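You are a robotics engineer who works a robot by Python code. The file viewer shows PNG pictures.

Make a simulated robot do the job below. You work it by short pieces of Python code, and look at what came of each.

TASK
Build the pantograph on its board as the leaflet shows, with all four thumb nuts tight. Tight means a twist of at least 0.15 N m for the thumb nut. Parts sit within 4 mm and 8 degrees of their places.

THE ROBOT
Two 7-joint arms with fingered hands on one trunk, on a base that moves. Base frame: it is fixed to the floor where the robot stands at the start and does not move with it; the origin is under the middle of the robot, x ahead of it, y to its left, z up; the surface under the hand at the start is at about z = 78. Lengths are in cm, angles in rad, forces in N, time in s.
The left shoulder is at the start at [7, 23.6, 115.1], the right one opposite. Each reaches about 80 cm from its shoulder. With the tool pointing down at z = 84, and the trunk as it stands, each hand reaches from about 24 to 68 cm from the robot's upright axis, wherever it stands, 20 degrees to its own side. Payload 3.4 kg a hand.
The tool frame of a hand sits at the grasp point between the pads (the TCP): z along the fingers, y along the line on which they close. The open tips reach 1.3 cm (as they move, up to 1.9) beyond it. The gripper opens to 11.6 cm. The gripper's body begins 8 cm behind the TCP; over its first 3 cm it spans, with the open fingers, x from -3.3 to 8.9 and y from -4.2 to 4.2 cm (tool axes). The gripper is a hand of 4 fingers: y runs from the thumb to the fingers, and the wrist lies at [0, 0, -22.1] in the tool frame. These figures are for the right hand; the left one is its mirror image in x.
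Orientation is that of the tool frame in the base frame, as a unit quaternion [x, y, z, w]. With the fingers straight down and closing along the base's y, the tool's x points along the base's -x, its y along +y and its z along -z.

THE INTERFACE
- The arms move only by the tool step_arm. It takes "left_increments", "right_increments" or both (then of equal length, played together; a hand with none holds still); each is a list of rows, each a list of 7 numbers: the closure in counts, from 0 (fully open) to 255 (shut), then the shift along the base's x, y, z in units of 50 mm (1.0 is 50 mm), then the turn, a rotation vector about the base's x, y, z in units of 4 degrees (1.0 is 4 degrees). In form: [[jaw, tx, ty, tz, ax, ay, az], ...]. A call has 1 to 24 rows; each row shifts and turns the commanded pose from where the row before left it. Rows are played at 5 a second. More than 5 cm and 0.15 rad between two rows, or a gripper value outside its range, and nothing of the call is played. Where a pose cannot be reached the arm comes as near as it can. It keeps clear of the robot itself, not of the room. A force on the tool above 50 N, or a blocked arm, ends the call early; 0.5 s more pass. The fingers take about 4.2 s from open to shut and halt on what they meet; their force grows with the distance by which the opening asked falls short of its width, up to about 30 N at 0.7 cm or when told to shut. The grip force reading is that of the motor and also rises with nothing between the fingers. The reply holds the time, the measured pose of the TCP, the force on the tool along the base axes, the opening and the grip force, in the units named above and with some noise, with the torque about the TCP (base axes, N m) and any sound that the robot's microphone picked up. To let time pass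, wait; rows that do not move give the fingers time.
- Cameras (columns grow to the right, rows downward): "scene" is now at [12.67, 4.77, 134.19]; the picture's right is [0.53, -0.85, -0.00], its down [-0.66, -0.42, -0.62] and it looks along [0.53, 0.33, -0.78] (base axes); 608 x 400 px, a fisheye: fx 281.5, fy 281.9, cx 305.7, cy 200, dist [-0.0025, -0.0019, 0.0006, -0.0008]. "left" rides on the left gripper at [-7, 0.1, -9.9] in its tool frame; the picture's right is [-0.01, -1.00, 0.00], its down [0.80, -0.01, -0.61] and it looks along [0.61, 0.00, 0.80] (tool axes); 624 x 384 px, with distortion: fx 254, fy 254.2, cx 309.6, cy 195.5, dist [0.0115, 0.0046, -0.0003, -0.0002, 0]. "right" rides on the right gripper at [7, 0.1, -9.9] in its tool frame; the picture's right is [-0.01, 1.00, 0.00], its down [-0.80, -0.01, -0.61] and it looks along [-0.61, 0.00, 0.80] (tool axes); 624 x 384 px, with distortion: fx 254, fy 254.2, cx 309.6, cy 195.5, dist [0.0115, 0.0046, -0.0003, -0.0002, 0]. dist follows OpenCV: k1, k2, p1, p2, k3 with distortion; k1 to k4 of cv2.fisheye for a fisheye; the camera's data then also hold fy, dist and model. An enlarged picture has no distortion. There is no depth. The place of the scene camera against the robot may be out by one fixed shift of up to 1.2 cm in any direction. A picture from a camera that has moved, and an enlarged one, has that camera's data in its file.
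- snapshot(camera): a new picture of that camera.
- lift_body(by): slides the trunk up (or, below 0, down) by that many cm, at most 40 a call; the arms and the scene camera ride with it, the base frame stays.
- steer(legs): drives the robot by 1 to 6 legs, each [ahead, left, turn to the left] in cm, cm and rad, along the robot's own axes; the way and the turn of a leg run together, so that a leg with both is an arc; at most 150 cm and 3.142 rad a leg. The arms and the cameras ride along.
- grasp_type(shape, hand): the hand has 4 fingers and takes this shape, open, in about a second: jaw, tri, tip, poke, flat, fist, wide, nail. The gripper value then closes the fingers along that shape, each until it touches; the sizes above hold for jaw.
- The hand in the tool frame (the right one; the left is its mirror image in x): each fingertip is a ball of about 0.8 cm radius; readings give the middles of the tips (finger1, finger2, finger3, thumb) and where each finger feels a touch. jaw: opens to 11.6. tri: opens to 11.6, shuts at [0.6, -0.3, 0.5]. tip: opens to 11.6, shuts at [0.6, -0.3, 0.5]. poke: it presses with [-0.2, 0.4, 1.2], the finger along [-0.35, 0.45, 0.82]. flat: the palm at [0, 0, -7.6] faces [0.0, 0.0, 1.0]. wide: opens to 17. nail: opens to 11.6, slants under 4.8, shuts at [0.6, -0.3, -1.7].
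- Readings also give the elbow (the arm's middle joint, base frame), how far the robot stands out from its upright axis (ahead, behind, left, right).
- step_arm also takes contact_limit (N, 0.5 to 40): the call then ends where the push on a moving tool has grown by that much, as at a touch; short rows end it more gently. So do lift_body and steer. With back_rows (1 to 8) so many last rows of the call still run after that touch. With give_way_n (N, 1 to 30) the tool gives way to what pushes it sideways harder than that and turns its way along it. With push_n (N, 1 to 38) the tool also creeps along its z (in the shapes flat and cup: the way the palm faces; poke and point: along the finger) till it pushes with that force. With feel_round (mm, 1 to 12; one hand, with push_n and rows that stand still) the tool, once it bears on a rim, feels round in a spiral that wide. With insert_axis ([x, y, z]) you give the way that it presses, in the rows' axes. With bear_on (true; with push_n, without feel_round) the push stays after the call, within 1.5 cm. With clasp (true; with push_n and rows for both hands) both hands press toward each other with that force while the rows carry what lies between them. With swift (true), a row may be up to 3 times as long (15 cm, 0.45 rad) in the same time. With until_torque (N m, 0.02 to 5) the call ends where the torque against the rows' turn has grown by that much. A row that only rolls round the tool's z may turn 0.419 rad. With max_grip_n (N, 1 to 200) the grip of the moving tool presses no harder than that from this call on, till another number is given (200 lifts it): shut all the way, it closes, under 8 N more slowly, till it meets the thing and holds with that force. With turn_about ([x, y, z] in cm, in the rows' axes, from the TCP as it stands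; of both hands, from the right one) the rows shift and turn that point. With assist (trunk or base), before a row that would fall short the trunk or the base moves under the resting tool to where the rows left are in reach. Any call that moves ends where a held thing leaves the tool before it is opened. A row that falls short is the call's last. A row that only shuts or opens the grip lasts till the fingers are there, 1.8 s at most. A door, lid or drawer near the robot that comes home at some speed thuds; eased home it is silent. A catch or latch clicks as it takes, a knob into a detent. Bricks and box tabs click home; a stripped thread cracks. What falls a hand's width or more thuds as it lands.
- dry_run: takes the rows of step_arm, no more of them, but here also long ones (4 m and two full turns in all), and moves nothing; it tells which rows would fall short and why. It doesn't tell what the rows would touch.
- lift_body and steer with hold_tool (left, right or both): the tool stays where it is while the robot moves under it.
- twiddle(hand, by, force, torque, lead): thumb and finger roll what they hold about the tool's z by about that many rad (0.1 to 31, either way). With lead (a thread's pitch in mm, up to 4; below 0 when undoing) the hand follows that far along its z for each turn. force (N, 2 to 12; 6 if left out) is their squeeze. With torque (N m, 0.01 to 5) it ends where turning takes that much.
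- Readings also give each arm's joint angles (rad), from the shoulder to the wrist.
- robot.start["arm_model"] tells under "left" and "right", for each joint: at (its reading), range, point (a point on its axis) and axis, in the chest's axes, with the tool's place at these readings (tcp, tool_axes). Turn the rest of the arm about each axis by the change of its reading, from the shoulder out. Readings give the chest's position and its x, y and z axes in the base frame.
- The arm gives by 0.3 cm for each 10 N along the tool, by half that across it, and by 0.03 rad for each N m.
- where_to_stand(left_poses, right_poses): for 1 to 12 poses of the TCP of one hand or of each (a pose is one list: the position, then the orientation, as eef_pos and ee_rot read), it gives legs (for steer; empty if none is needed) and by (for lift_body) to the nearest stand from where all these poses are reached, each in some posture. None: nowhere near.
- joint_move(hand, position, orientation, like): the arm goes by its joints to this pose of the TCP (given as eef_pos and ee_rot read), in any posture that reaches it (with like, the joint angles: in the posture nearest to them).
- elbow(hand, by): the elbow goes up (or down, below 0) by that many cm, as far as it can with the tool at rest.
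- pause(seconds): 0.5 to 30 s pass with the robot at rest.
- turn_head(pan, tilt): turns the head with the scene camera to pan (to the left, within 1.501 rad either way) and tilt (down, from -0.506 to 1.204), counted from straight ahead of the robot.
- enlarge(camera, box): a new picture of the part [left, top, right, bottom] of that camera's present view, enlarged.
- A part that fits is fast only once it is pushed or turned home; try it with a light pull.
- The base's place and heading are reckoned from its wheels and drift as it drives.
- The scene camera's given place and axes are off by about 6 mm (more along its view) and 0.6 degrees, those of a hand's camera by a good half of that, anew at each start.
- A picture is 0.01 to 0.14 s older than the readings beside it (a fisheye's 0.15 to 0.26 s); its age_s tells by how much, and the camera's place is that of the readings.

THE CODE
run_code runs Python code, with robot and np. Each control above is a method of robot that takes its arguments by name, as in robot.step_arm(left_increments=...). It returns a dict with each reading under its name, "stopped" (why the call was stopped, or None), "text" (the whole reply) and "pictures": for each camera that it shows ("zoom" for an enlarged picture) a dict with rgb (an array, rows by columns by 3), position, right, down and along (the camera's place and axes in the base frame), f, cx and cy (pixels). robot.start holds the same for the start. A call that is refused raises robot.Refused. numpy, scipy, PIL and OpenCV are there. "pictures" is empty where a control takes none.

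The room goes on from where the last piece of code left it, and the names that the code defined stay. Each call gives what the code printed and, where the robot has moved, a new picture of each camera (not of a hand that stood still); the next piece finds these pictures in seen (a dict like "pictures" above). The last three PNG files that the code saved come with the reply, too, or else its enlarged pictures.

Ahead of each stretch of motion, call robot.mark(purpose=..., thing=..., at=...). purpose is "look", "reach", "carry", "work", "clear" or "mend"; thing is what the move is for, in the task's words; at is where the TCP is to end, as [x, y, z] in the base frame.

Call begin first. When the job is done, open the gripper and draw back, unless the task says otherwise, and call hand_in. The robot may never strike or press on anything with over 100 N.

Request:
begin()

```text
The code runs in /workdir/runs/start0.
clock: 0.0
left_eef_pos: [34.89, 32.68, 110.3]
left_ee_rot: [0.0, 1.0, -0.001, -0.002]
left_wrist_force: [0.1, -0.2, -0.1]
left_torque: [0.0, -0.01, 0.01]
left_grip_width: 11.58
left_grasp_force: 0.0
left_shape: jaw
left_fingertips: [[-1.9, 6.6, 0.51], [1.85, 6.53, 0.54], [1.93, -6.57, 0.49], [-1.93, -6.62, 0.42]]
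left_joint angles: [2.018, 1.386, -1.44, 2.093, 1.951, -2.012, 2.368]
left_elbow: [14.1, 49.92, 118.8]
right_eef_pos: [41.12, -1.87, 112.14]
right_ee_rot: [-0.001, 1.0, -0.002, 0.001]
right_wrist_force: [0.8, 0.1, 0.2]
right_torque: [0.05, 0.0, 0.0]
right_grip_width: 11.59
right_grasp_force: 0.1
right_shape: jaw
right_fingertips: [[2.0, 6.67, 0.53], [-1.88, 6.57, 0.51], [-1.91, -6.51, 0.49], [1.91, -6.63, 0.5]]
right_joint angles: [1.745, 0.269, -1.166, 1.592, 1.766, -2.011, -0.169]
right_elbow: [33.33, -28.12, 120.81]
trunk travel left (down, up): [-65.7, 28.3]
robot x, y, heading: [-0.18, 0.14, 0.002]
stands out: [45.2, 26.3, 56.7, 35.0]
chest position: [0.4, 0.24, 115.09]
chest axes: [[1.0, 0.0, -0.0024], [0.0, 1.0, -0.0012], [0.0024, 0.0012, 1.0]]
head pan, tilt: [0.559, 0.899]
at 0 s; pictures: scene, right, left
```

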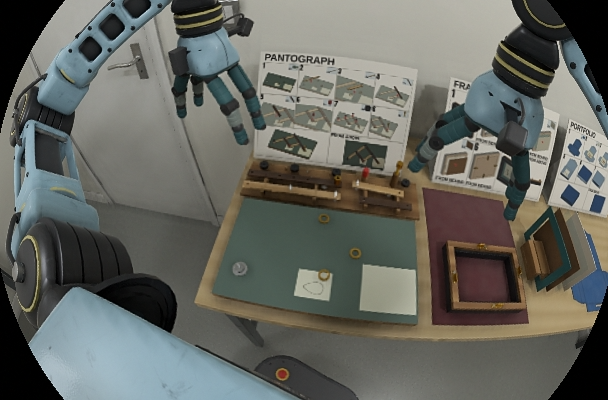

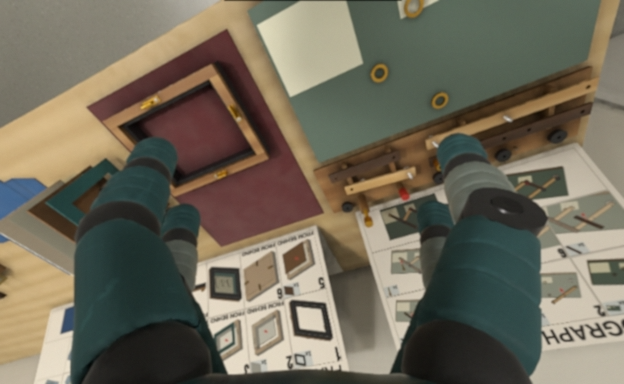

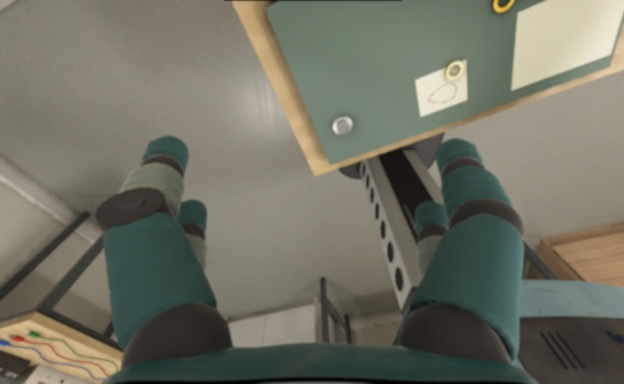

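```python
from PIL import Image
import cv2
def save(p,name):
    Image.fromarray(p['rgb']).save(name)
def zoom(cam,box,name=None):
    r=robot.enlarge(camera=cam,box=box)
    p=r['pictures']['zoom']
    if name: save(p,name)
    return p
z1=zoom('scene',[250,45,425,180],'z1.png')
z2=zoom('scene',[235,150,425,230],'z2.png')
z3=zoom('scene',[205,190,425,335],'z3.png')
print(z1['rgb'].shape, {k:v for k,v in z1.items() if k!='rgb'})
print(robot.start.keys())
print(robot.start['arm_model'])
```

```text
(608, 608, 3) {'position': array([ 12.67,   4.77, 134.19]), 'right': array([ 5.303e-01, -8.478e-01, -2.000e-04]), 'down': array([-0.6648, -0.4157, -0.6207]), 'along': array([ 0.5261,  0.3293, -0.7841]), 'f': 828.6, 'cx': 185.6, 'cy': 607.2, 'age_s': 0.211}
dict_keys(['stopped', 'text', 'clock', 'left_eef_pos', 'left_ee_rot', 'left_wrist_force', 'left_torque', 'left_grip_width', 'left_grasp_force', 'left_shape', 'left_fingertips', 'left_joint angles', 'left_elbow', 'right_eef_pos', 'right_ee_rot', 'right_wrist_force', 'right_torque', 'right_grip_width', 'right_grasp_force', 'right_shape', 'right_fingertips', 'right_joint angles', 'right_elbow', 'trunk travel left (down, up)', 'robot x, y, heading', 'stands out', 'chest position', 'chest axes', 'head pan, tilt', 'pictures', 'arm_model'])
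{'left': {'at': [2.01673, 1.38632, -1.44007, 2.09178, 1.95075, -2.01149, 2.36806], 'range': [[-1.15192, 2.96706], [-0.40143, 2.56563], [-2.56563, 2.56563], [0.03491, 2.51327], [-2.86234, 2.86234], [-2.00713, 2.00713], [-3.00197, 3.00197]], 'point': [[6.72, 16.78, 0.05], [6.72, 23.47, 0.05], [8.08, 31.53, 0.72], [13.6, 49.83, 3.81], [21.31, 45.72, 8.94], [34.32, 32.36, 17.77], [34.34, 32.36, 12.27]], 'axis': [[0.0, -1.0, -0.0012], [-0.4335, -0.0011, 0.9011], [-0.1653, -0.9829, -0.0808], [0.5454, -0.0229, -0.8379], [-0.6304, 0.6476, -0.428], [-0.7153, -0.6988, -0.0038], [-0.0039, -0.0015, 1.0]], 'slides': [False, False, False, False, False, False, False], 'tcp': [34.4, 32.39, -4.37], 'tool_axes': [[-1.0, -0.0002, -0.0039], [-0.0002, 1.0, 0.0015], [0.0039, 0.0015, -1.0]]}, 'right': {'at': [1.74603, 0.26808, -1.16675, 1.59226, 1.76627, -2.01062, -0.16877], 'range': [[-1.15192, 2.96706], [-0.40143, 2.56563], [-2.56563, 2.56563], [0.03491, 2.51327], [-2.86234, 2.86234], [-2.00713, 2.00713], [-3.00197, 3.00197]], 'point': [[6.72, -17.06, 0.0], [6.72, -23.75, 0.0], [14.51, -25.93, 1.39], [33.17, -28.46, 5.88], [37.36, -20.51, 10.55], [40.45, -2.11, 19.37], [40.47, -2.1, 13.87]], 'axis': [[0.0, -1.0, -0.0012], [0.1767, 0.0012, -0.9843], [0.9491, -0.2651, 0.17], [-0.265, -0.3802, 0.8861], [0.1498, 0.8916, 0.4274], [0.9859, -0.1675, 0.0038], [0.0041, 0.0011, -1.0]], 'slides': [False, False, False, False, False, False, False], 'tcp': [40.54, -2.08, -2.77], 'tool_axes': [[-1.0, -0.0005, -0.0041], [-0.0006, 1.0, 0.0011], [0.0041, 0.0011, -1.0]]}}
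at 0 s; pictures: z1.png, z2.png, z3.png
```

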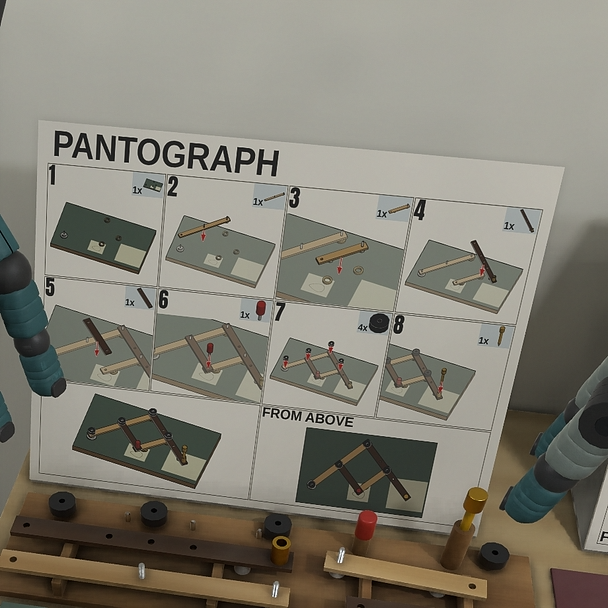

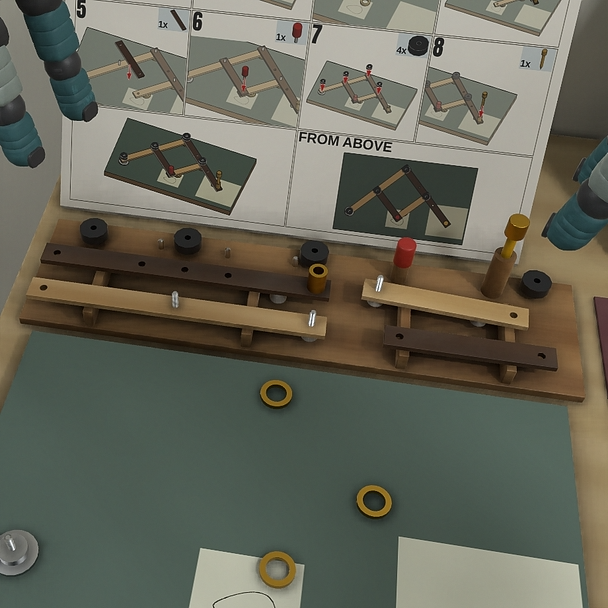

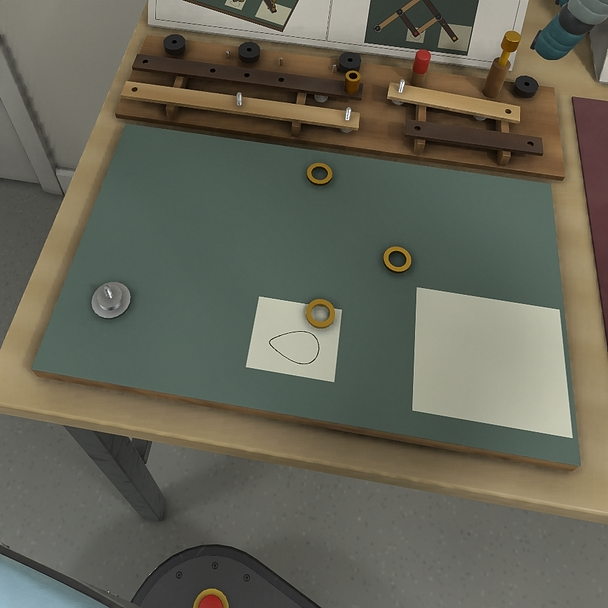

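```python
a=zoom('scene',[258,58,338,128],'z1.png')
b=zoom('scene',[335,65,415,140],'z2.png')
c=zoom('scene',[262,110,402,175],'z3.png')
```

```text
at 0 s; pictures: z1.png, z2.png, z3.png
```

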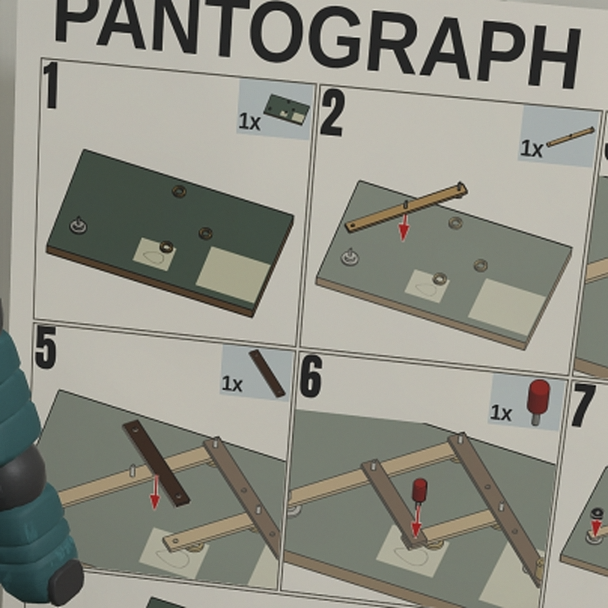

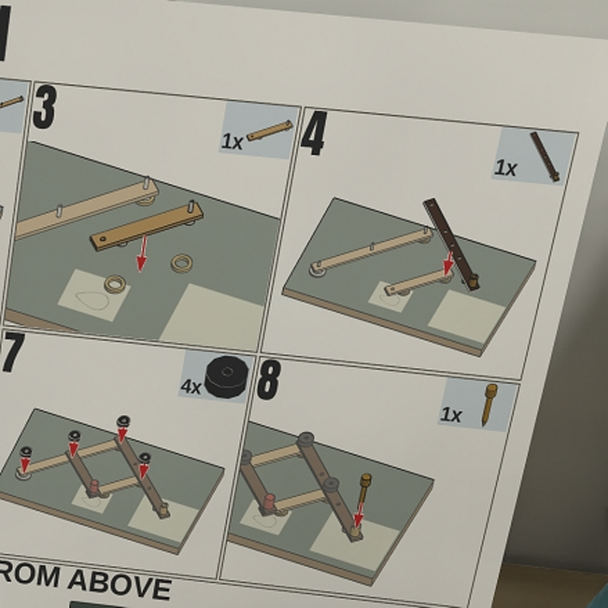

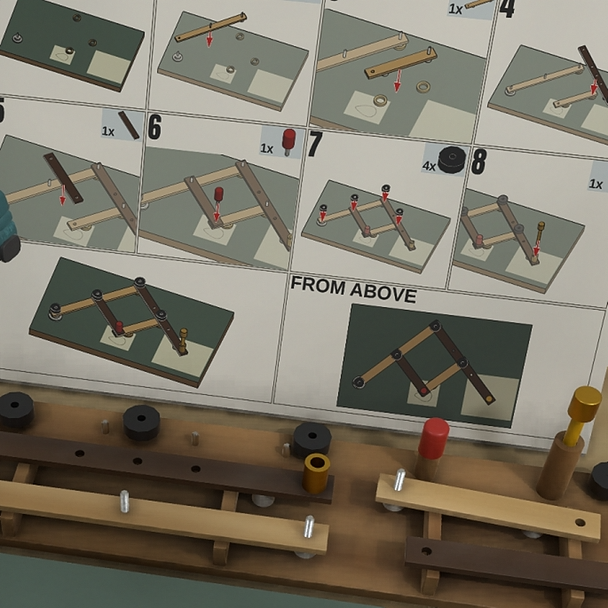

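```python
a=zoom('scene',[265,122,325,165],'z1.png')
b=zoom('scene',[338,132,394,175],'z2.png')
c=zoom('scene',[332,65,378,110],'z3.png')
```

```text
at 0 s; pictures: z1.png, z2.png, z3.png
```

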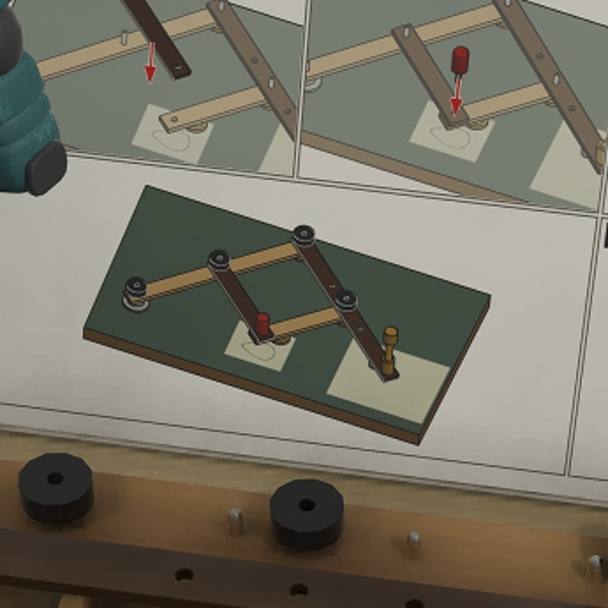

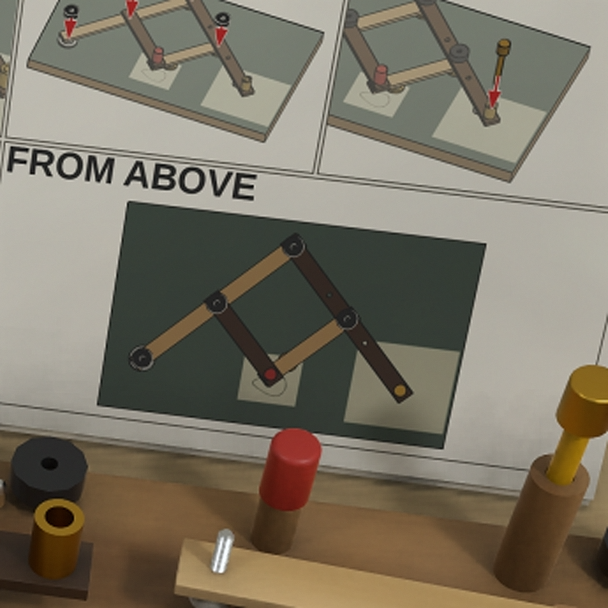

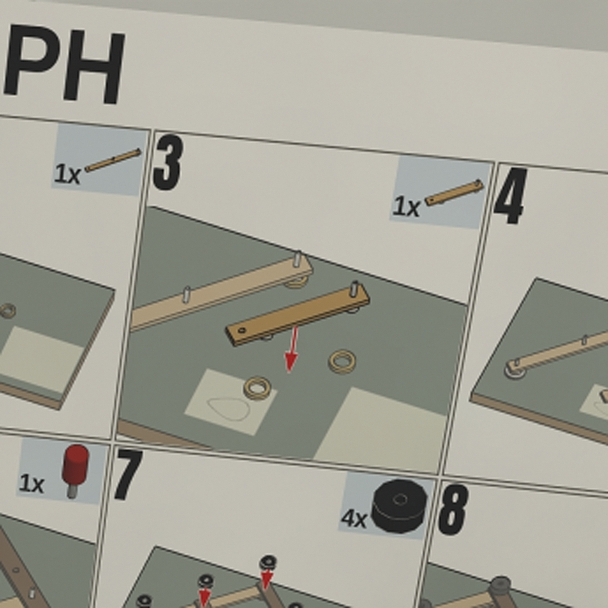

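```python
a=zoom('scene',[238,150,308,215],'z1.png')
b=zoom('scene',[290,155,360,225],'z2.png')
c=zoom('scene',[348,155,422,225],'z3.png')
```

```text
at 0 s; pictures: z1.png, z2.png, z3.png
```

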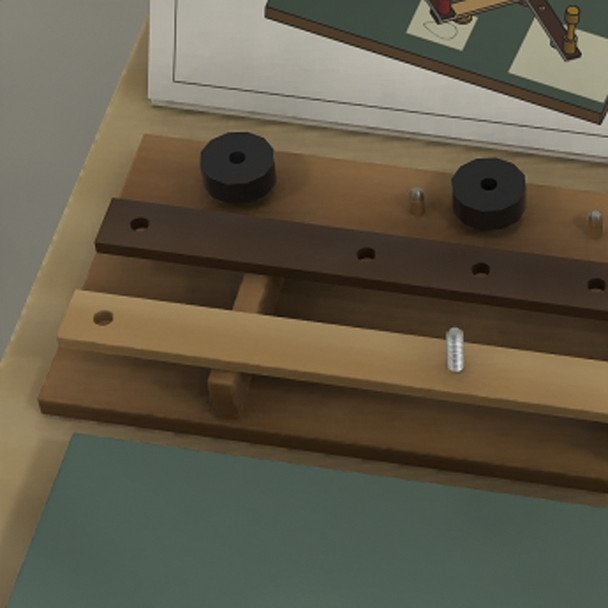

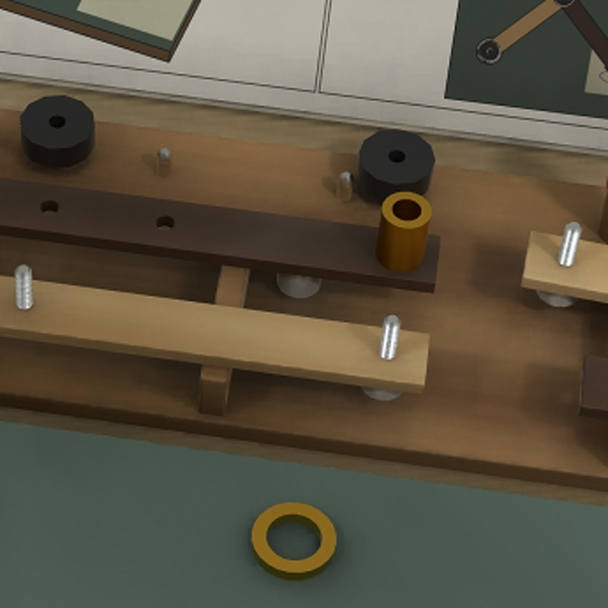

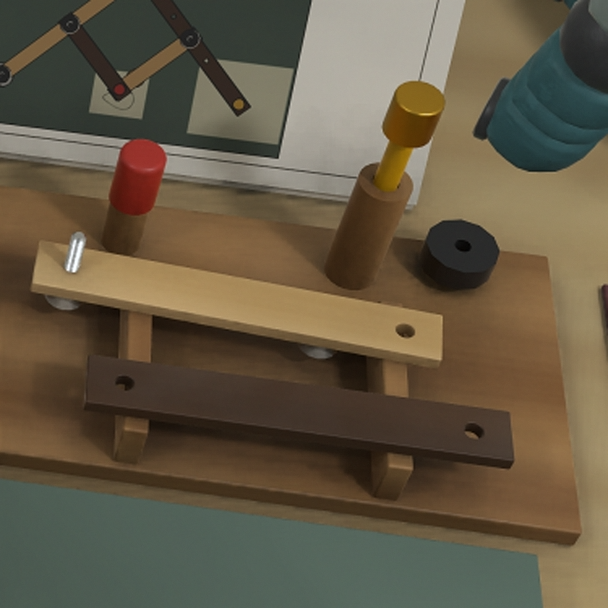

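```python
R1=zoom('right',[320,90,470,240],'z1.png')
R2=zoom('right',[440,40,610,200],'z2.png')
L1=zoom('left',[320,0,520,170],'z3.png')
for p in (R1,R2,L1): print({k:v for k,v in p.items() if k!='rgb'},p['rgb'].shape)
for k,p in robot.start['pictures'].items(): print(k,{k:v for k,v in p.items() if k!='rgb'})
```

```text
{'position': array([ 34.07,  -1.8 , 121.88]), 'right': array([ 9.2e-03,  1.0e+00, -7.0e-04]), 'down': array([ 0.7949, -0.0068,  0.6067]), 'along': array([ 0.6067, -0.0062, -0.7949]), 'f': 648.8, 'cx': 94.9, 'cy': 268.4, 'age_s': 0.041} (382, 624, 3)
{'position': array([ 34.07,  -1.8 , 121.88]), 'right': array([ 9.2e-03,  1.0e+00, -7.0e-04]), 'down': array([ 0.7949, -0.0068,  0.6067]), 'along': array([ 0.6067, -0.0062, -0.7949]), 'f': 612.5, 'cx': -137.1, 'cy': 371.0, 'age_s': 0.041} (382, 624, 3)
{'position': array([ 41.75,  32.82, 120.29]), 'right': array([ 0.0092, -1.    ,  0.0011]), 'down': array([-0.7948, -0.0066,  0.6068]), 'along': array([-0.6068, -0.0064, -0.7948]), 'f': 577.6, 'cx': 63.3, 'cy': 439.2, 'age_s': 0.049} (382, 624, 3)
scene {'position': array([ 12.67,   4.77, 134.19]), 'right': array([ 5.303e-01, -8.478e-01, -2.000e-04]), 'down': array([-0.6648, -0.4157, -0.6207]), 'along': array([ 0.5261,  0.3293, -0.7841]), 'f': 281.5, 'cx': 305.7, 'cy': 200.0, 'fy': 281.9, 'dist': array([-0.0025, -0.0019,  0.0006, -0.0008]), 'model': 'fisheye', 'age_s': 0.211}
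right {'position': array([ 34.07,  -1.8 , 121.88]), 'right': array([ 9.2e-03,  1.0e+00, -7.0e-04]), 'down': array([ 0.7949, -0.0068,  0.6067]), 'along': array([ 0.6067, -0.0062, -0.7949]), 'f': 254.0, 'cx': 309.6, 'cy': 195.5, 'fy': 254.2, 'dist': array([ 0.0115,  0.0046, -0.0003, -0.0002,  0.    ]), 'model': 'radial', 'age_s': 0.041}
left {'position': array([ 41.75,  32.82, 120.29]), 'right': array([ 0.0092, -1.    ,  0.0011]), 'down': array([-0.7948, -0.0066,  0.6068]), 'along': array([-0.6068, -0.0064, -0.7948]), 'f': 254.0, 'cx': 309.6, 'cy': 195.5, 'fy': 254.2, 'dist': array([ 0.0115,  0.0046, -0.0003, -0.0002,  0.    ]), 'model': 'radial', 'age_s': 0.049}
at 0 s; pictures: z1.png, z2.png, z3.png
```

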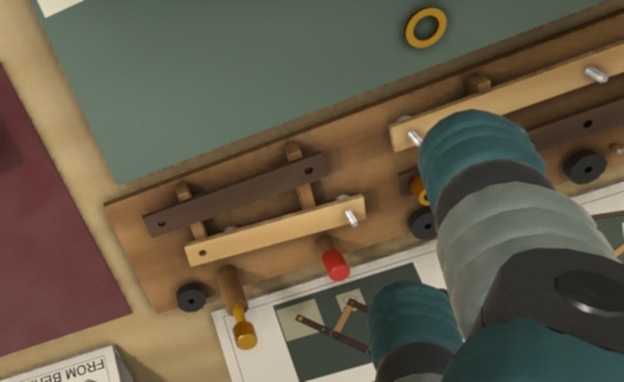

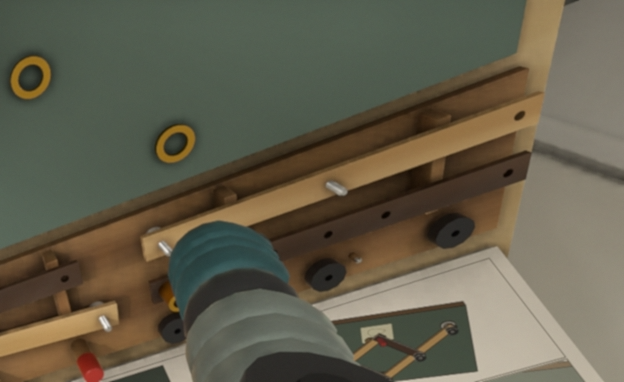

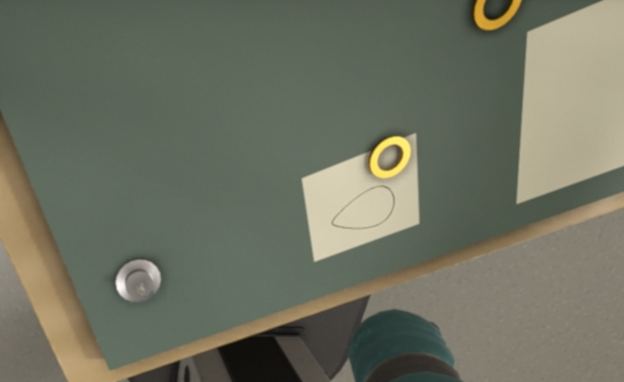

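```python
from scipy.spatial.transform import Rotation as Rot
from scipy.optimize import least_squares
np.set_printoptions(precision=3,suppress=True,linewidth=160)
def ray(p,u,v):
    fx=p['f']; fy=p.get('fy',fx)
    if 'dist' in p:
        K=np.array([[fx,0,p['cx']],[0,fy,p['cy']],[0,0,1.]])
        pts=np.array([[[u,v]]],float)
        if p.get('model')=='fisheye': x,y=cv2.fisheye.undistortPoints(pts,K,np.array(p['dist']))[0,0]
        else: x,y=cv2.undistortPoints(pts,K,np.array(p['dist']))[0,0]
    else: x=(u-p['cx'])/fx; y=(v-p['cy'])/fy
    d=x*np.array(p['right'])+y*np.array(p['down'])+np.array(p['along'])
    return np.array(p['position']),d/np.linalg.norm(d)
def onz(p,u,v,z):
    o,d=ray(p,u,v); return o+d*(z-o[2])/d[2]
def proj(p,X):
    X=np.atleast_2d(np.array(X,float))-p['position']
    c=np.stack([X@p['right'],X@p['down'],X@p['along']],1)
    fx=p['f']; fy=p.get('fy',fx)
    if 'dist' in p:
        K=np.array([[fx,0,p['cx']],[0,fy,p['cy']],[0,0,1.]])
        if p.get('model')=='fisheye': return cv2.fisheye.projectPoints(c[:,None,:],np.zeros(3),np.zeros(3),K,np.array(p['dist']))[0][:,0].squeeze()
        return cv2.projectPoints(c,np.zeros(3),np.zeros(3),K,np.array(p['dist']))[0][:,0].squeeze()
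    return np.stack([fx*c[:,0]/c[:,2]+p['cx'],fy*c[:,1]/c[:,2]+p['cy']],1).squeeze()
def tri(rays):
    A=np.zeros((3,3));b=np.zeros(3)
    for o,d in rays:
        M=np.eye(3)-np.outer(d,d);A+=M;b+=M@o
    X=np.linalg.solve(A,b)
    return X,[round(float(np.linalg.norm(np.cross(X-o,d))),3) for o,d in rays]
print('ringA',tri([ray(z3,319.5,173),ray(R2,175.5,144)]))
print('ringB',tri([ray(z3,397.5,259),ray(R2,30.5,77),ray(L1,497,7)]))
print('ringC',tri([ray(z3,320,313),ray(L1,390,157)]))
print('pivot',tri([ray(z3,111,298),ray(L1,138,280)]))
print('board FL',tri([ray(z3,33,370),ray(L1,111,369)]))
print('board BR',tri([ray(z3,550,183),ray(R1,119,184)]))
print('L1 hole',tri([ray(a,103,318),ray(R2,519,115)]))
print('L2 hole',tri([ray(a,139.5,224),ray(R2,508,173)]))
print('nut1',tri([ray(a,237,157),ray(R2,455,233)]))
print('nut4',tri([ray(c,463,245),ray(R1,191,301)]))
print('S1 hole',tri([ray(c,405,330),ray(R1,202.5,253)]))
print('S2 holeR',tri([ray(c,474,431),ray(R1,161,224)]))
print('S2 holeL',tri([ray(c,124,383),ray(R1,308,170.5)]))
print('red top',tri([ray(c,142,158),ray(R1,339,272)]))
print('pen top',tri([ray(c,419,100),ray(R1,246,340)]))
```

```text
ringA (array([48.689, 21.579, 75.988]), [0.595, 0.595])
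ringB (array([42.011,  9.307, 80.91 ]), [1.07, 1.103, 0.466])
ringC (array([33.888, 13.169, 81.898]), [0.502, 0.502])
pivot (array([25.872, 28.028, 82.137]), [0.742, 0.742])
board FL (array([18.288, 29.454, 81.415]), [0.832, 0.832])
board BR (array([62.017,  0.554, 73.952]), [0.665, 0.665])
L1 hole (array([46.608, 44.41 , 77.277]), [0.663, 0.663])
L2 hole (array([50.728, 46.232, 77.203]), [0.616, 0.616])
nut1 (array([56.059, 46.279, 75.995]), [0.599, 0.599])
nut4 (array([77.413,  7.902, 71.184]), [0.397, 0.397])
S1 hole (array([69.7  ,  8.136, 73.447]), [0.447, 0.447])
S2 holeR (array([66.505,  4.237, 73.372]), [0.53, 0.53])
S2 holeL (array([60.251, 15.686, 75.18 ]), [0.51, 0.51])
red top (array([69.389, 19.55 , 76.847]), [0.357, 0.357])
pen top (array([74.139, 11.299, 80.331]), [0.277, 0.277])
at 0 s; pictures: none, as the robot has not moved
```

```python
S0=robot.start['pictures']
def zoom_at(cam,p,X,half=50,name=None):
    u,v=proj(p,X)
    H,W=p['rgb'].shape[:2]
    hx=half; hy=half if cam=='scene' else half*384/624
    u=min(max(u,hx),W-hx); v=min(max(v,hy),H-hy)
    return zoom(cam,[float(u-hx),float(v-hy),float(u+hx),float(v+hy)],name)
for n,(u,v) in dict(A=(319.5,173),B=(397.5,259),C=(320,313),P=(111,298),FL=(33,370),FR=(580,465),BR=(550,183),BL=(126,125)).items():
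    print(n,onz(z3,u,v,79.5))
print('left',onz(L1,390,157,79.5),onz(L1,497,7,79.5),onz(L1,138,280,79.5),onz(L1,111,369,79.5))
print('right',onz(R2,175.5,144,79.5),onz(R2,30.5,77,79.5),onz(R1,119,184,79.5))
print(tri([ray(R2,30.5,77),ray(L1,497,7)]))
R3=zoom('right',[245,0,435,117],'z1.png')
L2=zoom('left',[470,0,624,100],'z2.png')
S4=zoom('scene',[325,235,425,335],'z3.png')
```

```text
A [46.949 21.057 79.5  ]
B [42.53  10.496 79.5  ]
C [34.431 13.874 79.5  ]
P [26.052 29.83  79.5  ]
FL [17.981 31.098 79.5  ]
FR [34.376 -8.314 79.5  ]
BR [57.802  1.481 79.5  ]
BL [41.549 41.087 79.5  ]
left [33.773 11.547 79.5  ] [41.581  8.231 79.5  ] [25.358 27.142 79.5  ] [17.822 28.678 79.5  ]
right [47.231 19.25  79.5  ] [42.952  8.761 79.5  ] [58.495 -0.256 79.5  ]
(array([42.156,  8.636, 80.492]), [0.594, 0.594])
at 0 s; pictures: z1.png, z2.png, z3.png
```

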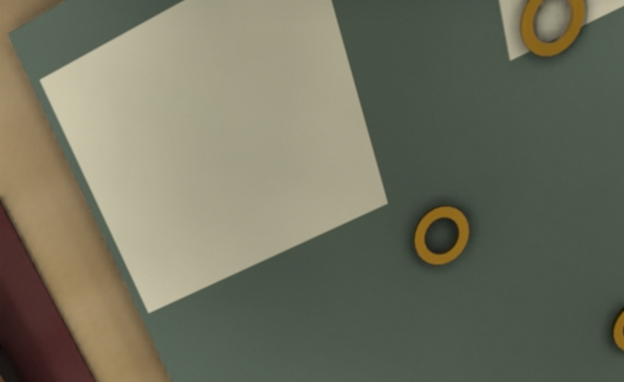

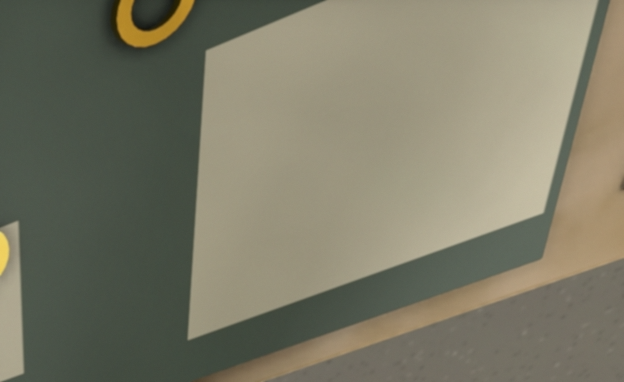

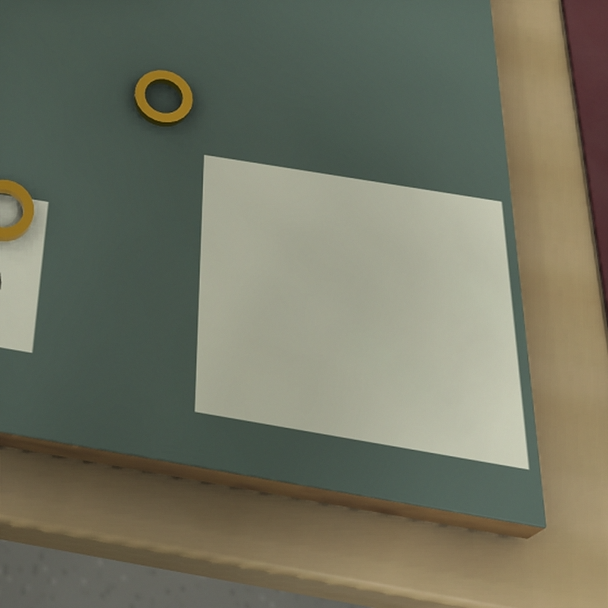

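```python
PICS={}
def reg(name,p,cam,grp):
    q=dict(p); q['cam']=cam; q['grp']=grp; PICS[name]=q; return q
for n,p in dict(z2=z2,z3=z3,a=a,b=b,c=c,S4=S4).items(): reg(n,p,'scene','s0')
for n,p in dict(R1=R1,R2=R2,R3=R3).items(): reg(n,p,'right','r0')
for n,p in dict(L1=L1,L2=L2).items(): reg(n,p,'left','l0')
def corner(n,u,v,w=5):
    g=cv2.cvtColor(PICS[n]['rgb'],cv2.COLOR_RGB2GRAY)
    r=cv2.cornerSubPix(g,np.array([[[u,v]]],np.float32),(w,w),(-1,-1),(3,40,0.01))[0,0]
    return (float(r[0]),float(r[1])) if np.hypot(r[0]-u,r[1]-v)<3 else (u,v)
from scipy.ndimage import map_coordinates, gaussian_filter
def ell(n,u,v,r0,r1,ang=(0,360),full=False,sig=0.8):
    im=PICS[n]['rgb'].astype(float) if isinstance(n,str) else n['rgb'].astype(float)
    im=gaussian_filter(im,(sig,sig,0))
    for it in range(2):
        pts=[]
        rr=np.arange(r0,r1,0.25)
        for t in np.radians(np.linspace(ang[0],ang[1],60,endpoint=False)):
            xs=u+rr*np.cos(t); ys=v+rr*np.sin(t)
            if xs.min()<0 or ys.min()<0 or xs.max()>im.shape[1]-1 or ys.max()>im.shape[0]-1: continue
            pr=np.stack([map_coordinates(im[...,k],[ys,xs],order=1) for k in range(3)],1)
            g=gaussian_filter(np.linalg.norm(np.gradient(pr,axis=0),axis=1),2)
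            i=g.argmax(); pts.append((xs[i],ys[i]))
        pts=np.array(pts,np.float32)
        for k in range(3):
            e=cv2.fitEllipse(pts)
            th=np.radians(e[2]); d=pts-np.array(e[0]); q=np.hypot((d@[np.cos(th),np.sin(th)])/(e[1][0]/2),(d@[-np.sin(th),np.cos(th)])/(e[1][1]/2))
            er=abs(q-1); pts=pts[er<=max(np.percentile(er,88),0.02)]
        u,v=e[0]
    return e if full else (u,v)
def sheet(items,name,half=25,sc=4,cols=6):
    tiles=[]
    for lab,n,u,v in items:
        im=PICS[n]['rgb'] if isinstance(n,str) else n['rgb']
        M=np.array([[sc,0,-sc*(u-half)],[0,sc,-sc*(v-half)]],float)
        t=cv2.warpAffine(im,M,(2*half*sc,2*half*sc),flags=cv2.INTER_CUBIC)
        cv2.drawMarker(t,(half*sc,half*sc),(255,0,255),cv2.MARKER_CROSS,12,1)
        cv2.putText(t,lab,(2,12),cv2.FONT_HERSHEY_SIMPLEX,0.45,(0,255,255),1)
        tiles.append(t)
    while len(tiles)%cols: tiles.append(np.zeros_like(tiles[0]))
    Image.fromarray(np.vstack([np.hstack(tiles[i:i+cols]) for i in range(0,len(tiles),cols)])).save(name)
OBS=[]
def ob(pt,n,uv,s=1.0): OBS.append((pt,n,float(uv[0]),float(uv[1]),s))
ob('pBL','S4',corner('S4',204,155)); ob('pBR','S4',corner('S4',502,202)); ob('pFL','S4',corner('S4',195,411)); ob('pFR','S4',corner('S4',529,469))
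ob('sBR','S4',corner('S4',48,202)); ob('sFR','S4',corner('S4',32,352)); ob('bFR','S4',(545,526),2)
ob('pBL','R3',corner('R3',388,203)); ob('pBR','R3',corner('R3',149,313)); ob('pFR','R3',corner('R3',39,80)); ob('sBR','R3',corner('R3',510,61)); ob('bFR','R3',(9,33),2)
ob('pBL','L2',corner('L2',206,50)); ob('pFL','L2',corner('L2',188,340)); ob('pFR','L2',corner('L2',544,212)); ob('sBR','L2',corner('L2',18,221)); ob('sFR','L2',corner('L2',23,373)); ob('bFR','L2',(542,258),2)
ob('sBL','L1',corner('L1',302,179)); ob('sFL','L1',corner('L1',314,262)); ob('sBL','z3',corner('z3',259,296)); ob('sFL','z3',corner('z3',246,367))
ob('bFL','L1',(111,369),2); ob('bFL','z3',(33,370),2); ob('bBR','z3',(550,183),2); ob('bBR','R1',(119,184),2); ob('bBR','c',(537,555),2); ob('bBL','a',(74,433),2); ob('bBL','R2',(517,52),2)
ob('rA','b',ell('b',294,537,18,32)); ob('rA','R2',ell('R2',175.5,144,15,26))
ob('rB','S4',ell('S4',163,96,12,23)); ob('rB','R3',ell('R3',442,236,22,36)); ob('rB','R2',ell('R2',30.5,77,16,27))
ob('rC','z3',(320,313),1.5); ob('rC','L1',ell('L1',390,157,16,27))
ob('L1h','a',ell('a',103,318,4,14)); ob('L1h','R2',ell('R2',519,115,2,9))
ob('L2h0','a',ell('a',139.5,224,4,14)); ob('L2h0','R2',ell('R2',508,173,2,8))
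ob('L2h1','a',ell('a',366,254,4,14)); ob('L2h1','R2',ell('R2',386,215,2,8))
ob('L2h2','a',ell('a',481,269,4,14)); ob('L2h2','R2',ell('R2',328,234,2,8))
ob('n1','a',ell('a',237,157,4,13)); ob('n1','R2',ell('R2',455,233,1.5,7))
ob('n2','a',ell('a',489,184,4,13)); ob('n2','R2',ell('R2',328,277,1.5,7))
ob('n4','c',ell('c',463,245,4,13)); ob('n4','R1',ell('R1',191,301,1.5,6))
ob('S1h','c',ell('c',405,330,4,14)); ob('S1h','R1',ell('R1',202.5,253,1.5,7))
ob('S2hR','c',ell('c',474,431,4,14)); ob('S2hR','R1',ell('R1',161,224,1.5,7))
ob('S2hL','c',ell('c',124,383,4,14)); ob('S2hL','R1',ell('R1',308,170.5,1.5,7))
sheet([(o[0]+' '+o[1],o[1],o[2],o[3]) for o in OBS],'s.png',half=25,sc=3,cols=8)
```

```text
at 0 s; pictures: s.png
```

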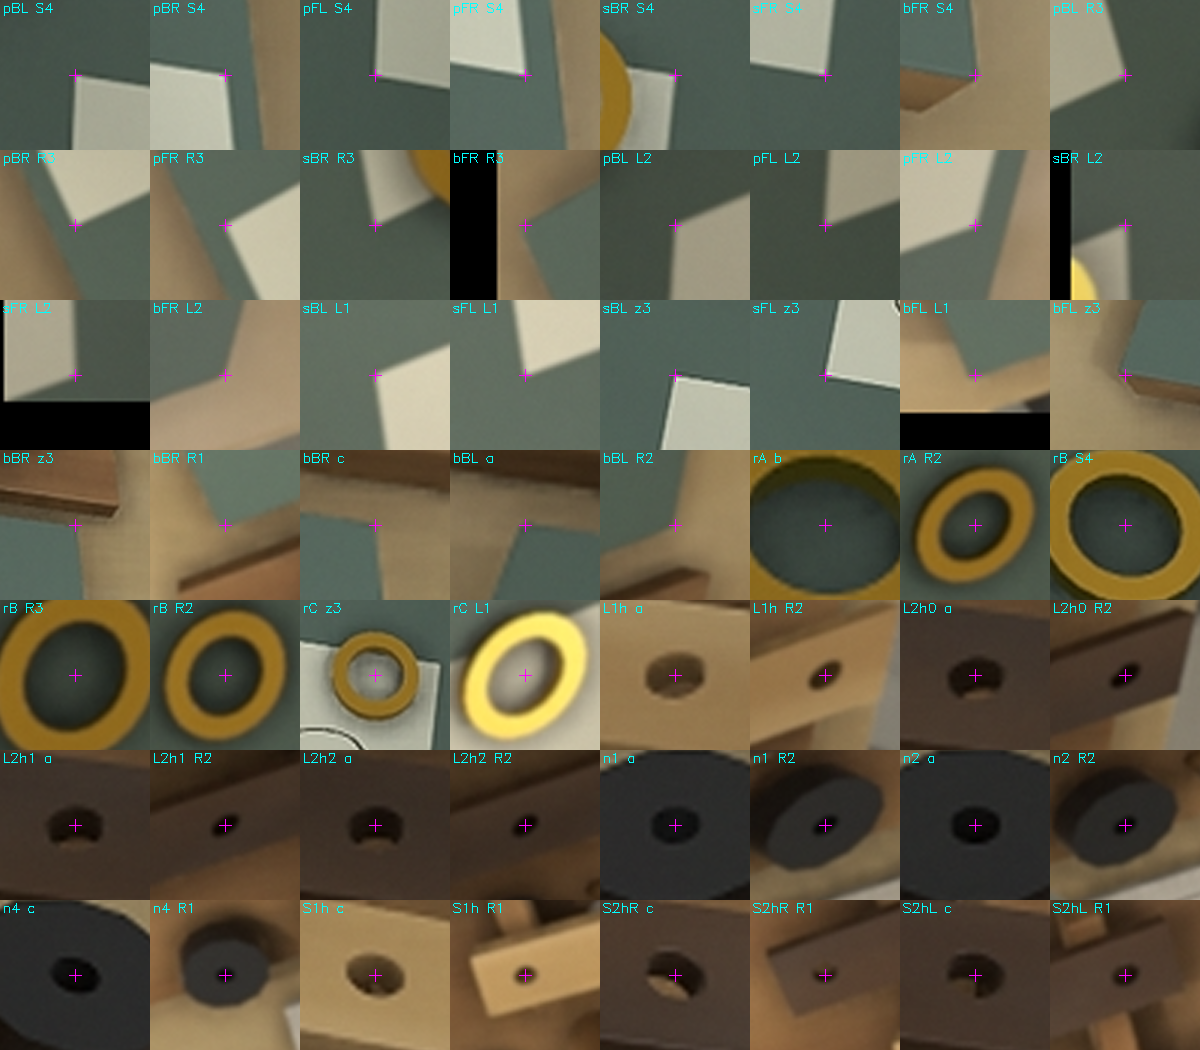

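```python
ZG={}
for k in 'pBL pBR pFL pFR sBR sFR sBL sFL bFR bFL bBR bBL'.split(): ZG[k]='board'
for k in 'rA rB rC'.split(): ZG[k]='ring'
for k in 'L2h0 L2h1 L2h2 L2h3'.split(): ZG[k]='L2'
for k in 'n1 n2 n3 n4'.split(): ZG[k]='nut'
for k in 'S2hR S2hL'.split(): ZG[k]='S2'
CAL={k:np.zeros(6) for k in ('scene','left','right')}
GR={}; PT={}; ZV={}
ZPRI={'board':(79.3,1.0)}
PPRI={}
GSIG={}
def cor(p,cal=None,g=None):
    c=(CAL if cal is None else cal)[p['cam']].copy()
    gg=(GR if g is None else g).get(p.get('grp'))
    if gg is not None: c=c+gg
    R=np.stack([p['right'],p['down'],p['along']],1)
    U,_,Vt=np.linalg.svd(R); R=U@Vt
    q=dict(p); q['position']=p['position']+R@c[:3]
    R2_=R@Rot.from_rotvec(c[3:]).as_matrix()
    q['right'],q['down'],q['along']=R2_.T
    return q
def BA(verbose=True):
    pts=sorted({o[0] for o in OBS}); grps=sorted({PICS[o[1]]['grp'] for o in OBS})
    zk=sorted({ZG.get(k,k) for k in pts})
    x0=[CAL[k] for k in CAL]+[GR.get(g,np.zeros(6)) for g in grps]
    for k in pts:
        if k not in PT:
            o=[o for o in OBS if o[0]==k][0]; PT[k]=onz(cor(PICS[o[1]]),o[2],o[3],ZV.get(ZG.get(k,k),80.5))
        x0.append(PT[k][:2])
    x0.append([ZV.get(k,80.5) for k in zk]); x0=np.concatenate(x0)
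    names=sorted({o[1] for o in OBS})
    byp={n:[o for o in OBS if o[1]==n] for n in names}
    def unpack(x):
        cal={k:x[6*i:6*i+6] for i,k in enumerate(CAL)}; j=6*len(CAL)
        g={k:x[j+6*i:j+6*i+6] for i,k in enumerate(grps)}; j+=6*len(grps)
        zv=dict(zip(zk,x[j+2*len(pts):]))
        P={k:np.array([x[j+2*i],x[j+2*i+1],zv[ZG.get(k,k)]]) for i,k in enumerate(pts)}
        return cal,g,P,zv
    def res(x):
        cal,g,P,zv=unpack(x); r=[]
        for n in names:
            q=cor(PICS[n],cal,g); oo=byp[n]
            uv=np.atleast_2d(proj(q,[P[o[0]] for o in oo]))
            r.append(((uv-np.array([[o[2],o[3]] for o in oo]))/np.array([[o[4]] for o in oo])).ravel()/0.7)
        for k in cal: r.append(cal[k]/(np.array([.9,.9,1.1,.01,.01,.01]) if k.startswith('scene') else np.array([.35,.35,.45,.006,.006,.006])))
        for k in g: r.append(g[k]/(GSIG.get(k,1)*np.array([.04]*3+[.002]*3)))
        for k,(m,s) in ZPRI.items():
            if k in zv: r.append([(zv[k]-m)/s])
        for k,(m,s) in PPRI.items():
            if k in P: r.append((P[k]-m)/s)
        return np.concatenate(r)
    s=least_squares(res,x0,loss='soft_l1',f_scale=2,x_scale='jac')
    cal,g,P,zv=unpack(s.x); CAL.update(cal); GR.update(g); PT.update(P); ZV.update(zv)
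    sd=np.sqrt(np.diag(np.linalg.pinv(s.jac.T@s.jac))); _,_,PS,_=unpack(sd)
    if verbose:
        print('cost',s.cost,len(s.fun),len(s.x))
        for k in CAL: print(k,CAL[k][:3],np.degrees(CAL[k][3:]))
        for k in g: print(' ',k,g[k][:3],np.degrees(g[k][3:]))
        for k in pts: print(k,P[k],PS[k])
        for o in OBS:
            e=proj(cor(PICS[o[1]]),P[o[0]])-o[2:4]
            if np.hypot(*e)>2*o[4]: print('  res',o[0],o[1],e)
BA()
```

```text
cost 7.599612408397488 149 93
scene [0.763 0.445 0.263] [-0.452  0.666 -0.766]
left [-0.084 -0.102 -0.443] [ 0.077  0.01  -0.109]
right [ 0.021 -0.309 -0.077] [0.35  0.111 0.162]
  l0 [-0.001 -0.001 -0.003] [ 0.009  0.001 -0.012]
  r0 [ 0.    -0.004 -0.001] [0.035 0.012 0.018]
  s0 [0.001 0.001 0.   ] [-0.017  0.023 -0.026]
L1h [44.685 40.163 80.773] [0.363 0.424 0.582]
L2h0 [48.416 41.754 80.784] [0.381 0.441 0.58 ]
L2h1 [51.298 34.95  80.784] [0.392 0.379 0.58 ]
L2h2 [52.736 31.561 80.784] [0.4   0.352 0.58 ]
S1h [63.274  6.394 80.648] [0.536 0.318 0.625]
S2hL [56.183 13.308 80.63 ] [0.428 0.288 0.586]
S2hR [60.529  3.074 80.63 ] [0.473 0.328 0.586]
bBL [41.181 38.568 79.861] [0.348 0.402 0.561]
bBR [57.604 -0.201 79.861] [0.446 0.347 0.561]
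bFL [18.211 28.734 79.861] [0.397 0.332 0.561]
bFR [34.581 -9.954 79.861] [0.336 0.412 0.561]
n1 [53.177 41.625 79.838] [0.416 0.453 0.596]
n2 [56.744 33.936 79.838] [0.438 0.383 0.596]
n4 [68.841  6.083 79.838] [0.562 0.33  0.596]
pBL [40.924  6.16  79.861] [0.328 0.287 0.561]
pBR [45.606 -4.894 79.861] [0.357 0.369 0.561]
pFL [31.459  2.155 79.861] [0.326 0.308 0.561]
pFR [36.133 -8.906 79.861] [0.334 0.401 0.561]
rA [46.379 18.962 80.231] [0.351 0.276 0.565]
rB [42.226  8.706 80.231] [0.331 0.277 0.565]
rC [34.319 11.925 80.231] [0.319 0.269 0.565]
sBL [32.919 17.126 79.861] [0.319 0.264 0.561]
sBR [35.666 10.595 79.861] [0.318 0.268 0.561]
sFL [27.354 14.772 79.861] [0.334 0.266 0.561]
sFR [30.095  8.243 79.861] [0.325 0.276 0.561]
at 0 s; pictures: none, as the robot has not moved
```

```python
def bframe():
    global BU,BV,BO,BANG
    d=(PT['bBR']-PT['bBL']+PT['bFR']-PT['bFL']); BU=d/np.linalg.norm(d); BV=np.cross([0,0,1],BU)
    BO=(PT['bBR']+PT['bBL']+PT['bFR']+PT['bFL'])/4; BO[2]=0
    BANG=np.degrees(np.arctan2(BV[1],BV[0]))
bframe(); print(BU,BV,BO,BANG)
def tob(X): X=np.array(X)-BO; return np.array([X@BU,X@BV,X[2]])
def fromb(u,v,z): return BO+u*BU+v*BV+np.array([0,0,z])
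def C(n): return cor(PICS[n])
def vert(n,base,top,z):
    B=onz(C(n),*base,z); o,d=ray(C(n),*top)
    t=((B-o)[:2]@d[:2])/(d[:2]@d[:2]); return tob(B),(o+t*d)[2]
for k in PT: print(k,tob(PT[k]))
zb=80.78
print('L1 corners',[tob(onz(C(n),u,v,zb)) for n,u,v in [('a',76,290),('a',57,334),('b',429,335),('b',425,381)]])
print('L2 corners',[tob(onz(C(n),u,v,zb)) for n,u,v in [('a',113,198),('a',95,241),('b',440,236),('b',435,281)]])
print('S1 corners',[tob(onz(C(n),u,v,zb)) for n,u,v in [('c',37,241),('c',31,283),('c',442,315),('c',442,359)]])
print('S2 corners',[tob(onz(C(n),u,v,zb)) for n,u,v in [('c',89,354),('c',84,401),('c',511,411),('c',514,460)]])
print('L1 mid stud',vert('a',(456,368),(455,331),zb)); print('L1 end stud',vert('b',(389,355),(392,319),zb)); print('S1 stud',vert('c',(73,268),(79,236),zb))
print('L2 h3',tob(onz(C('b'),165,222,zb)),'holder',vert('b',(401,253),(407,210),zb))
print('S1h',tob(onz(C('c'),405,330,zb)),'S2',tob(onz(C('c'),124,383,zb)),tob(onz(C('c'),474,431,zb)))
print('red',vert('c',(122,240),(142,158),78.8),'pen',vert('c',(351,268),(419,100),78.8), vert('c',(351,268),(386,182),78.8))
print('n3',tob(onz(C('b'),397,156,79.84)))
reg('S5',zoom_at('scene',S0['scene'],[26,29.8,79.5],25,'z1.png'),'scene','s0')
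reg('L3',zoom('left',[320,110,368,140],'z2.png'),'left','l0')
reg('S6',zoom('scene',[360,70,410,115],'z3.png'),'scene','s0');
```

```text
[ 0.39  -0.921  0.   ] [ 0.921  0.39  -0.   ] [37.894 14.287  0.   ] 22.946578298958652
L1h [-21.182  16.342  80.773]
L2h0 [-21.192  20.398  80.784]
L2h1 [-13.802  20.399  80.784]
L2h2 [-10.12   20.402  80.784]
S1h [17.163 20.295 80.648]
S2hL [ 8.032 16.46  80.63 ]
S2hR [19.15  16.472 80.63 ]
bBL [-21.079  12.493  79.861]
bBR [21.026 12.502 79.861]
bFL [-20.978 -12.493  79.861]
bFR [ 21.031 -12.502  79.861]
n1 [-19.216  24.732  79.838]
n2 [-10.745  25.019  79.838]
n4 [19.62  25.299 79.838]
pBL [ 8.665 -0.378 79.861]
pBR [20.67  -0.377 79.861]
pFL [  8.663 -10.656  79.861]
pFR [ 20.671 -10.664  79.861]
rA [-0.998  9.637 80.231]
rB [ 6.828  1.813 80.231]
rC [ 0.781 -4.213 80.231]
sBL [-4.554 -3.474 79.861]
sBR [ 2.531 -3.491 79.861]
sFL [-4.557 -9.517 79.861]
sFR [ 2.525 -9.539 79.861]
L1 corners [array([-22.324,  17.288,  80.78 ]), array([-22.364,  15.446,  80.78 ]), array([ 2.15 , 17.272, 80.78 ]), array([ 2.183, 15.486, 80.78 ])]
L2 corners [array([-22.324,  21.323,  80.78 ]), array([-22.346,  19.399,  80.78 ]), array([ 2.15, 21.33, 80.78]), array([ 2.15, 19.45, 80.78])]
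S1 corners [array([ 4.868, 21.997, 80.78 ]), array([ 4.78 , 20.067, 80.78 ]), array([18.38 , 21.078, 80.78 ]), array([18.267, 19.157, 80.78 ])]
S2 corners [array([ 6.835, 17.334, 80.78 ]), array([ 6.76 , 15.359, 80.78 ]), array([20.338, 17.357, 80.78 ]), array([20.275, 15.378, 80.78 ])]
L1 mid stud (array([-10.083,  16.261,  80.78 ]), np.float64(82.49526867877267))
L1 end stud (array([ 1.032, 16.287, 80.78 ]), np.float64(82.45139683536544))
S1 stud (array([ 6.14 , 20.987, 80.78 ]), np.float64(82.37000224036714))
L2 h3 [-6.413 20.388 80.78 ] holder (array([ 1.011, 20.408, 80.78 ]), np.float64(82.75173310753476))
S1h [17.126 20.199 80.78 ] S2 [ 8.005 16.324 80.78 ] [19.102 16.326 80.78 ]
red (array([ 8.034, 24.413, 78.8  ]), np.float64(82.92421982505445)) pen (array([16.035, 24.513, 78.8  ]), np.float64(86.96562916057243)) (array([16.035, 24.513, 78.8  ]), np.float64(83.17003400231697))
n3 [ 0.514 25.447 79.84 ]
at 0 s; pictures: z1.png, z2.png, z3.png
```

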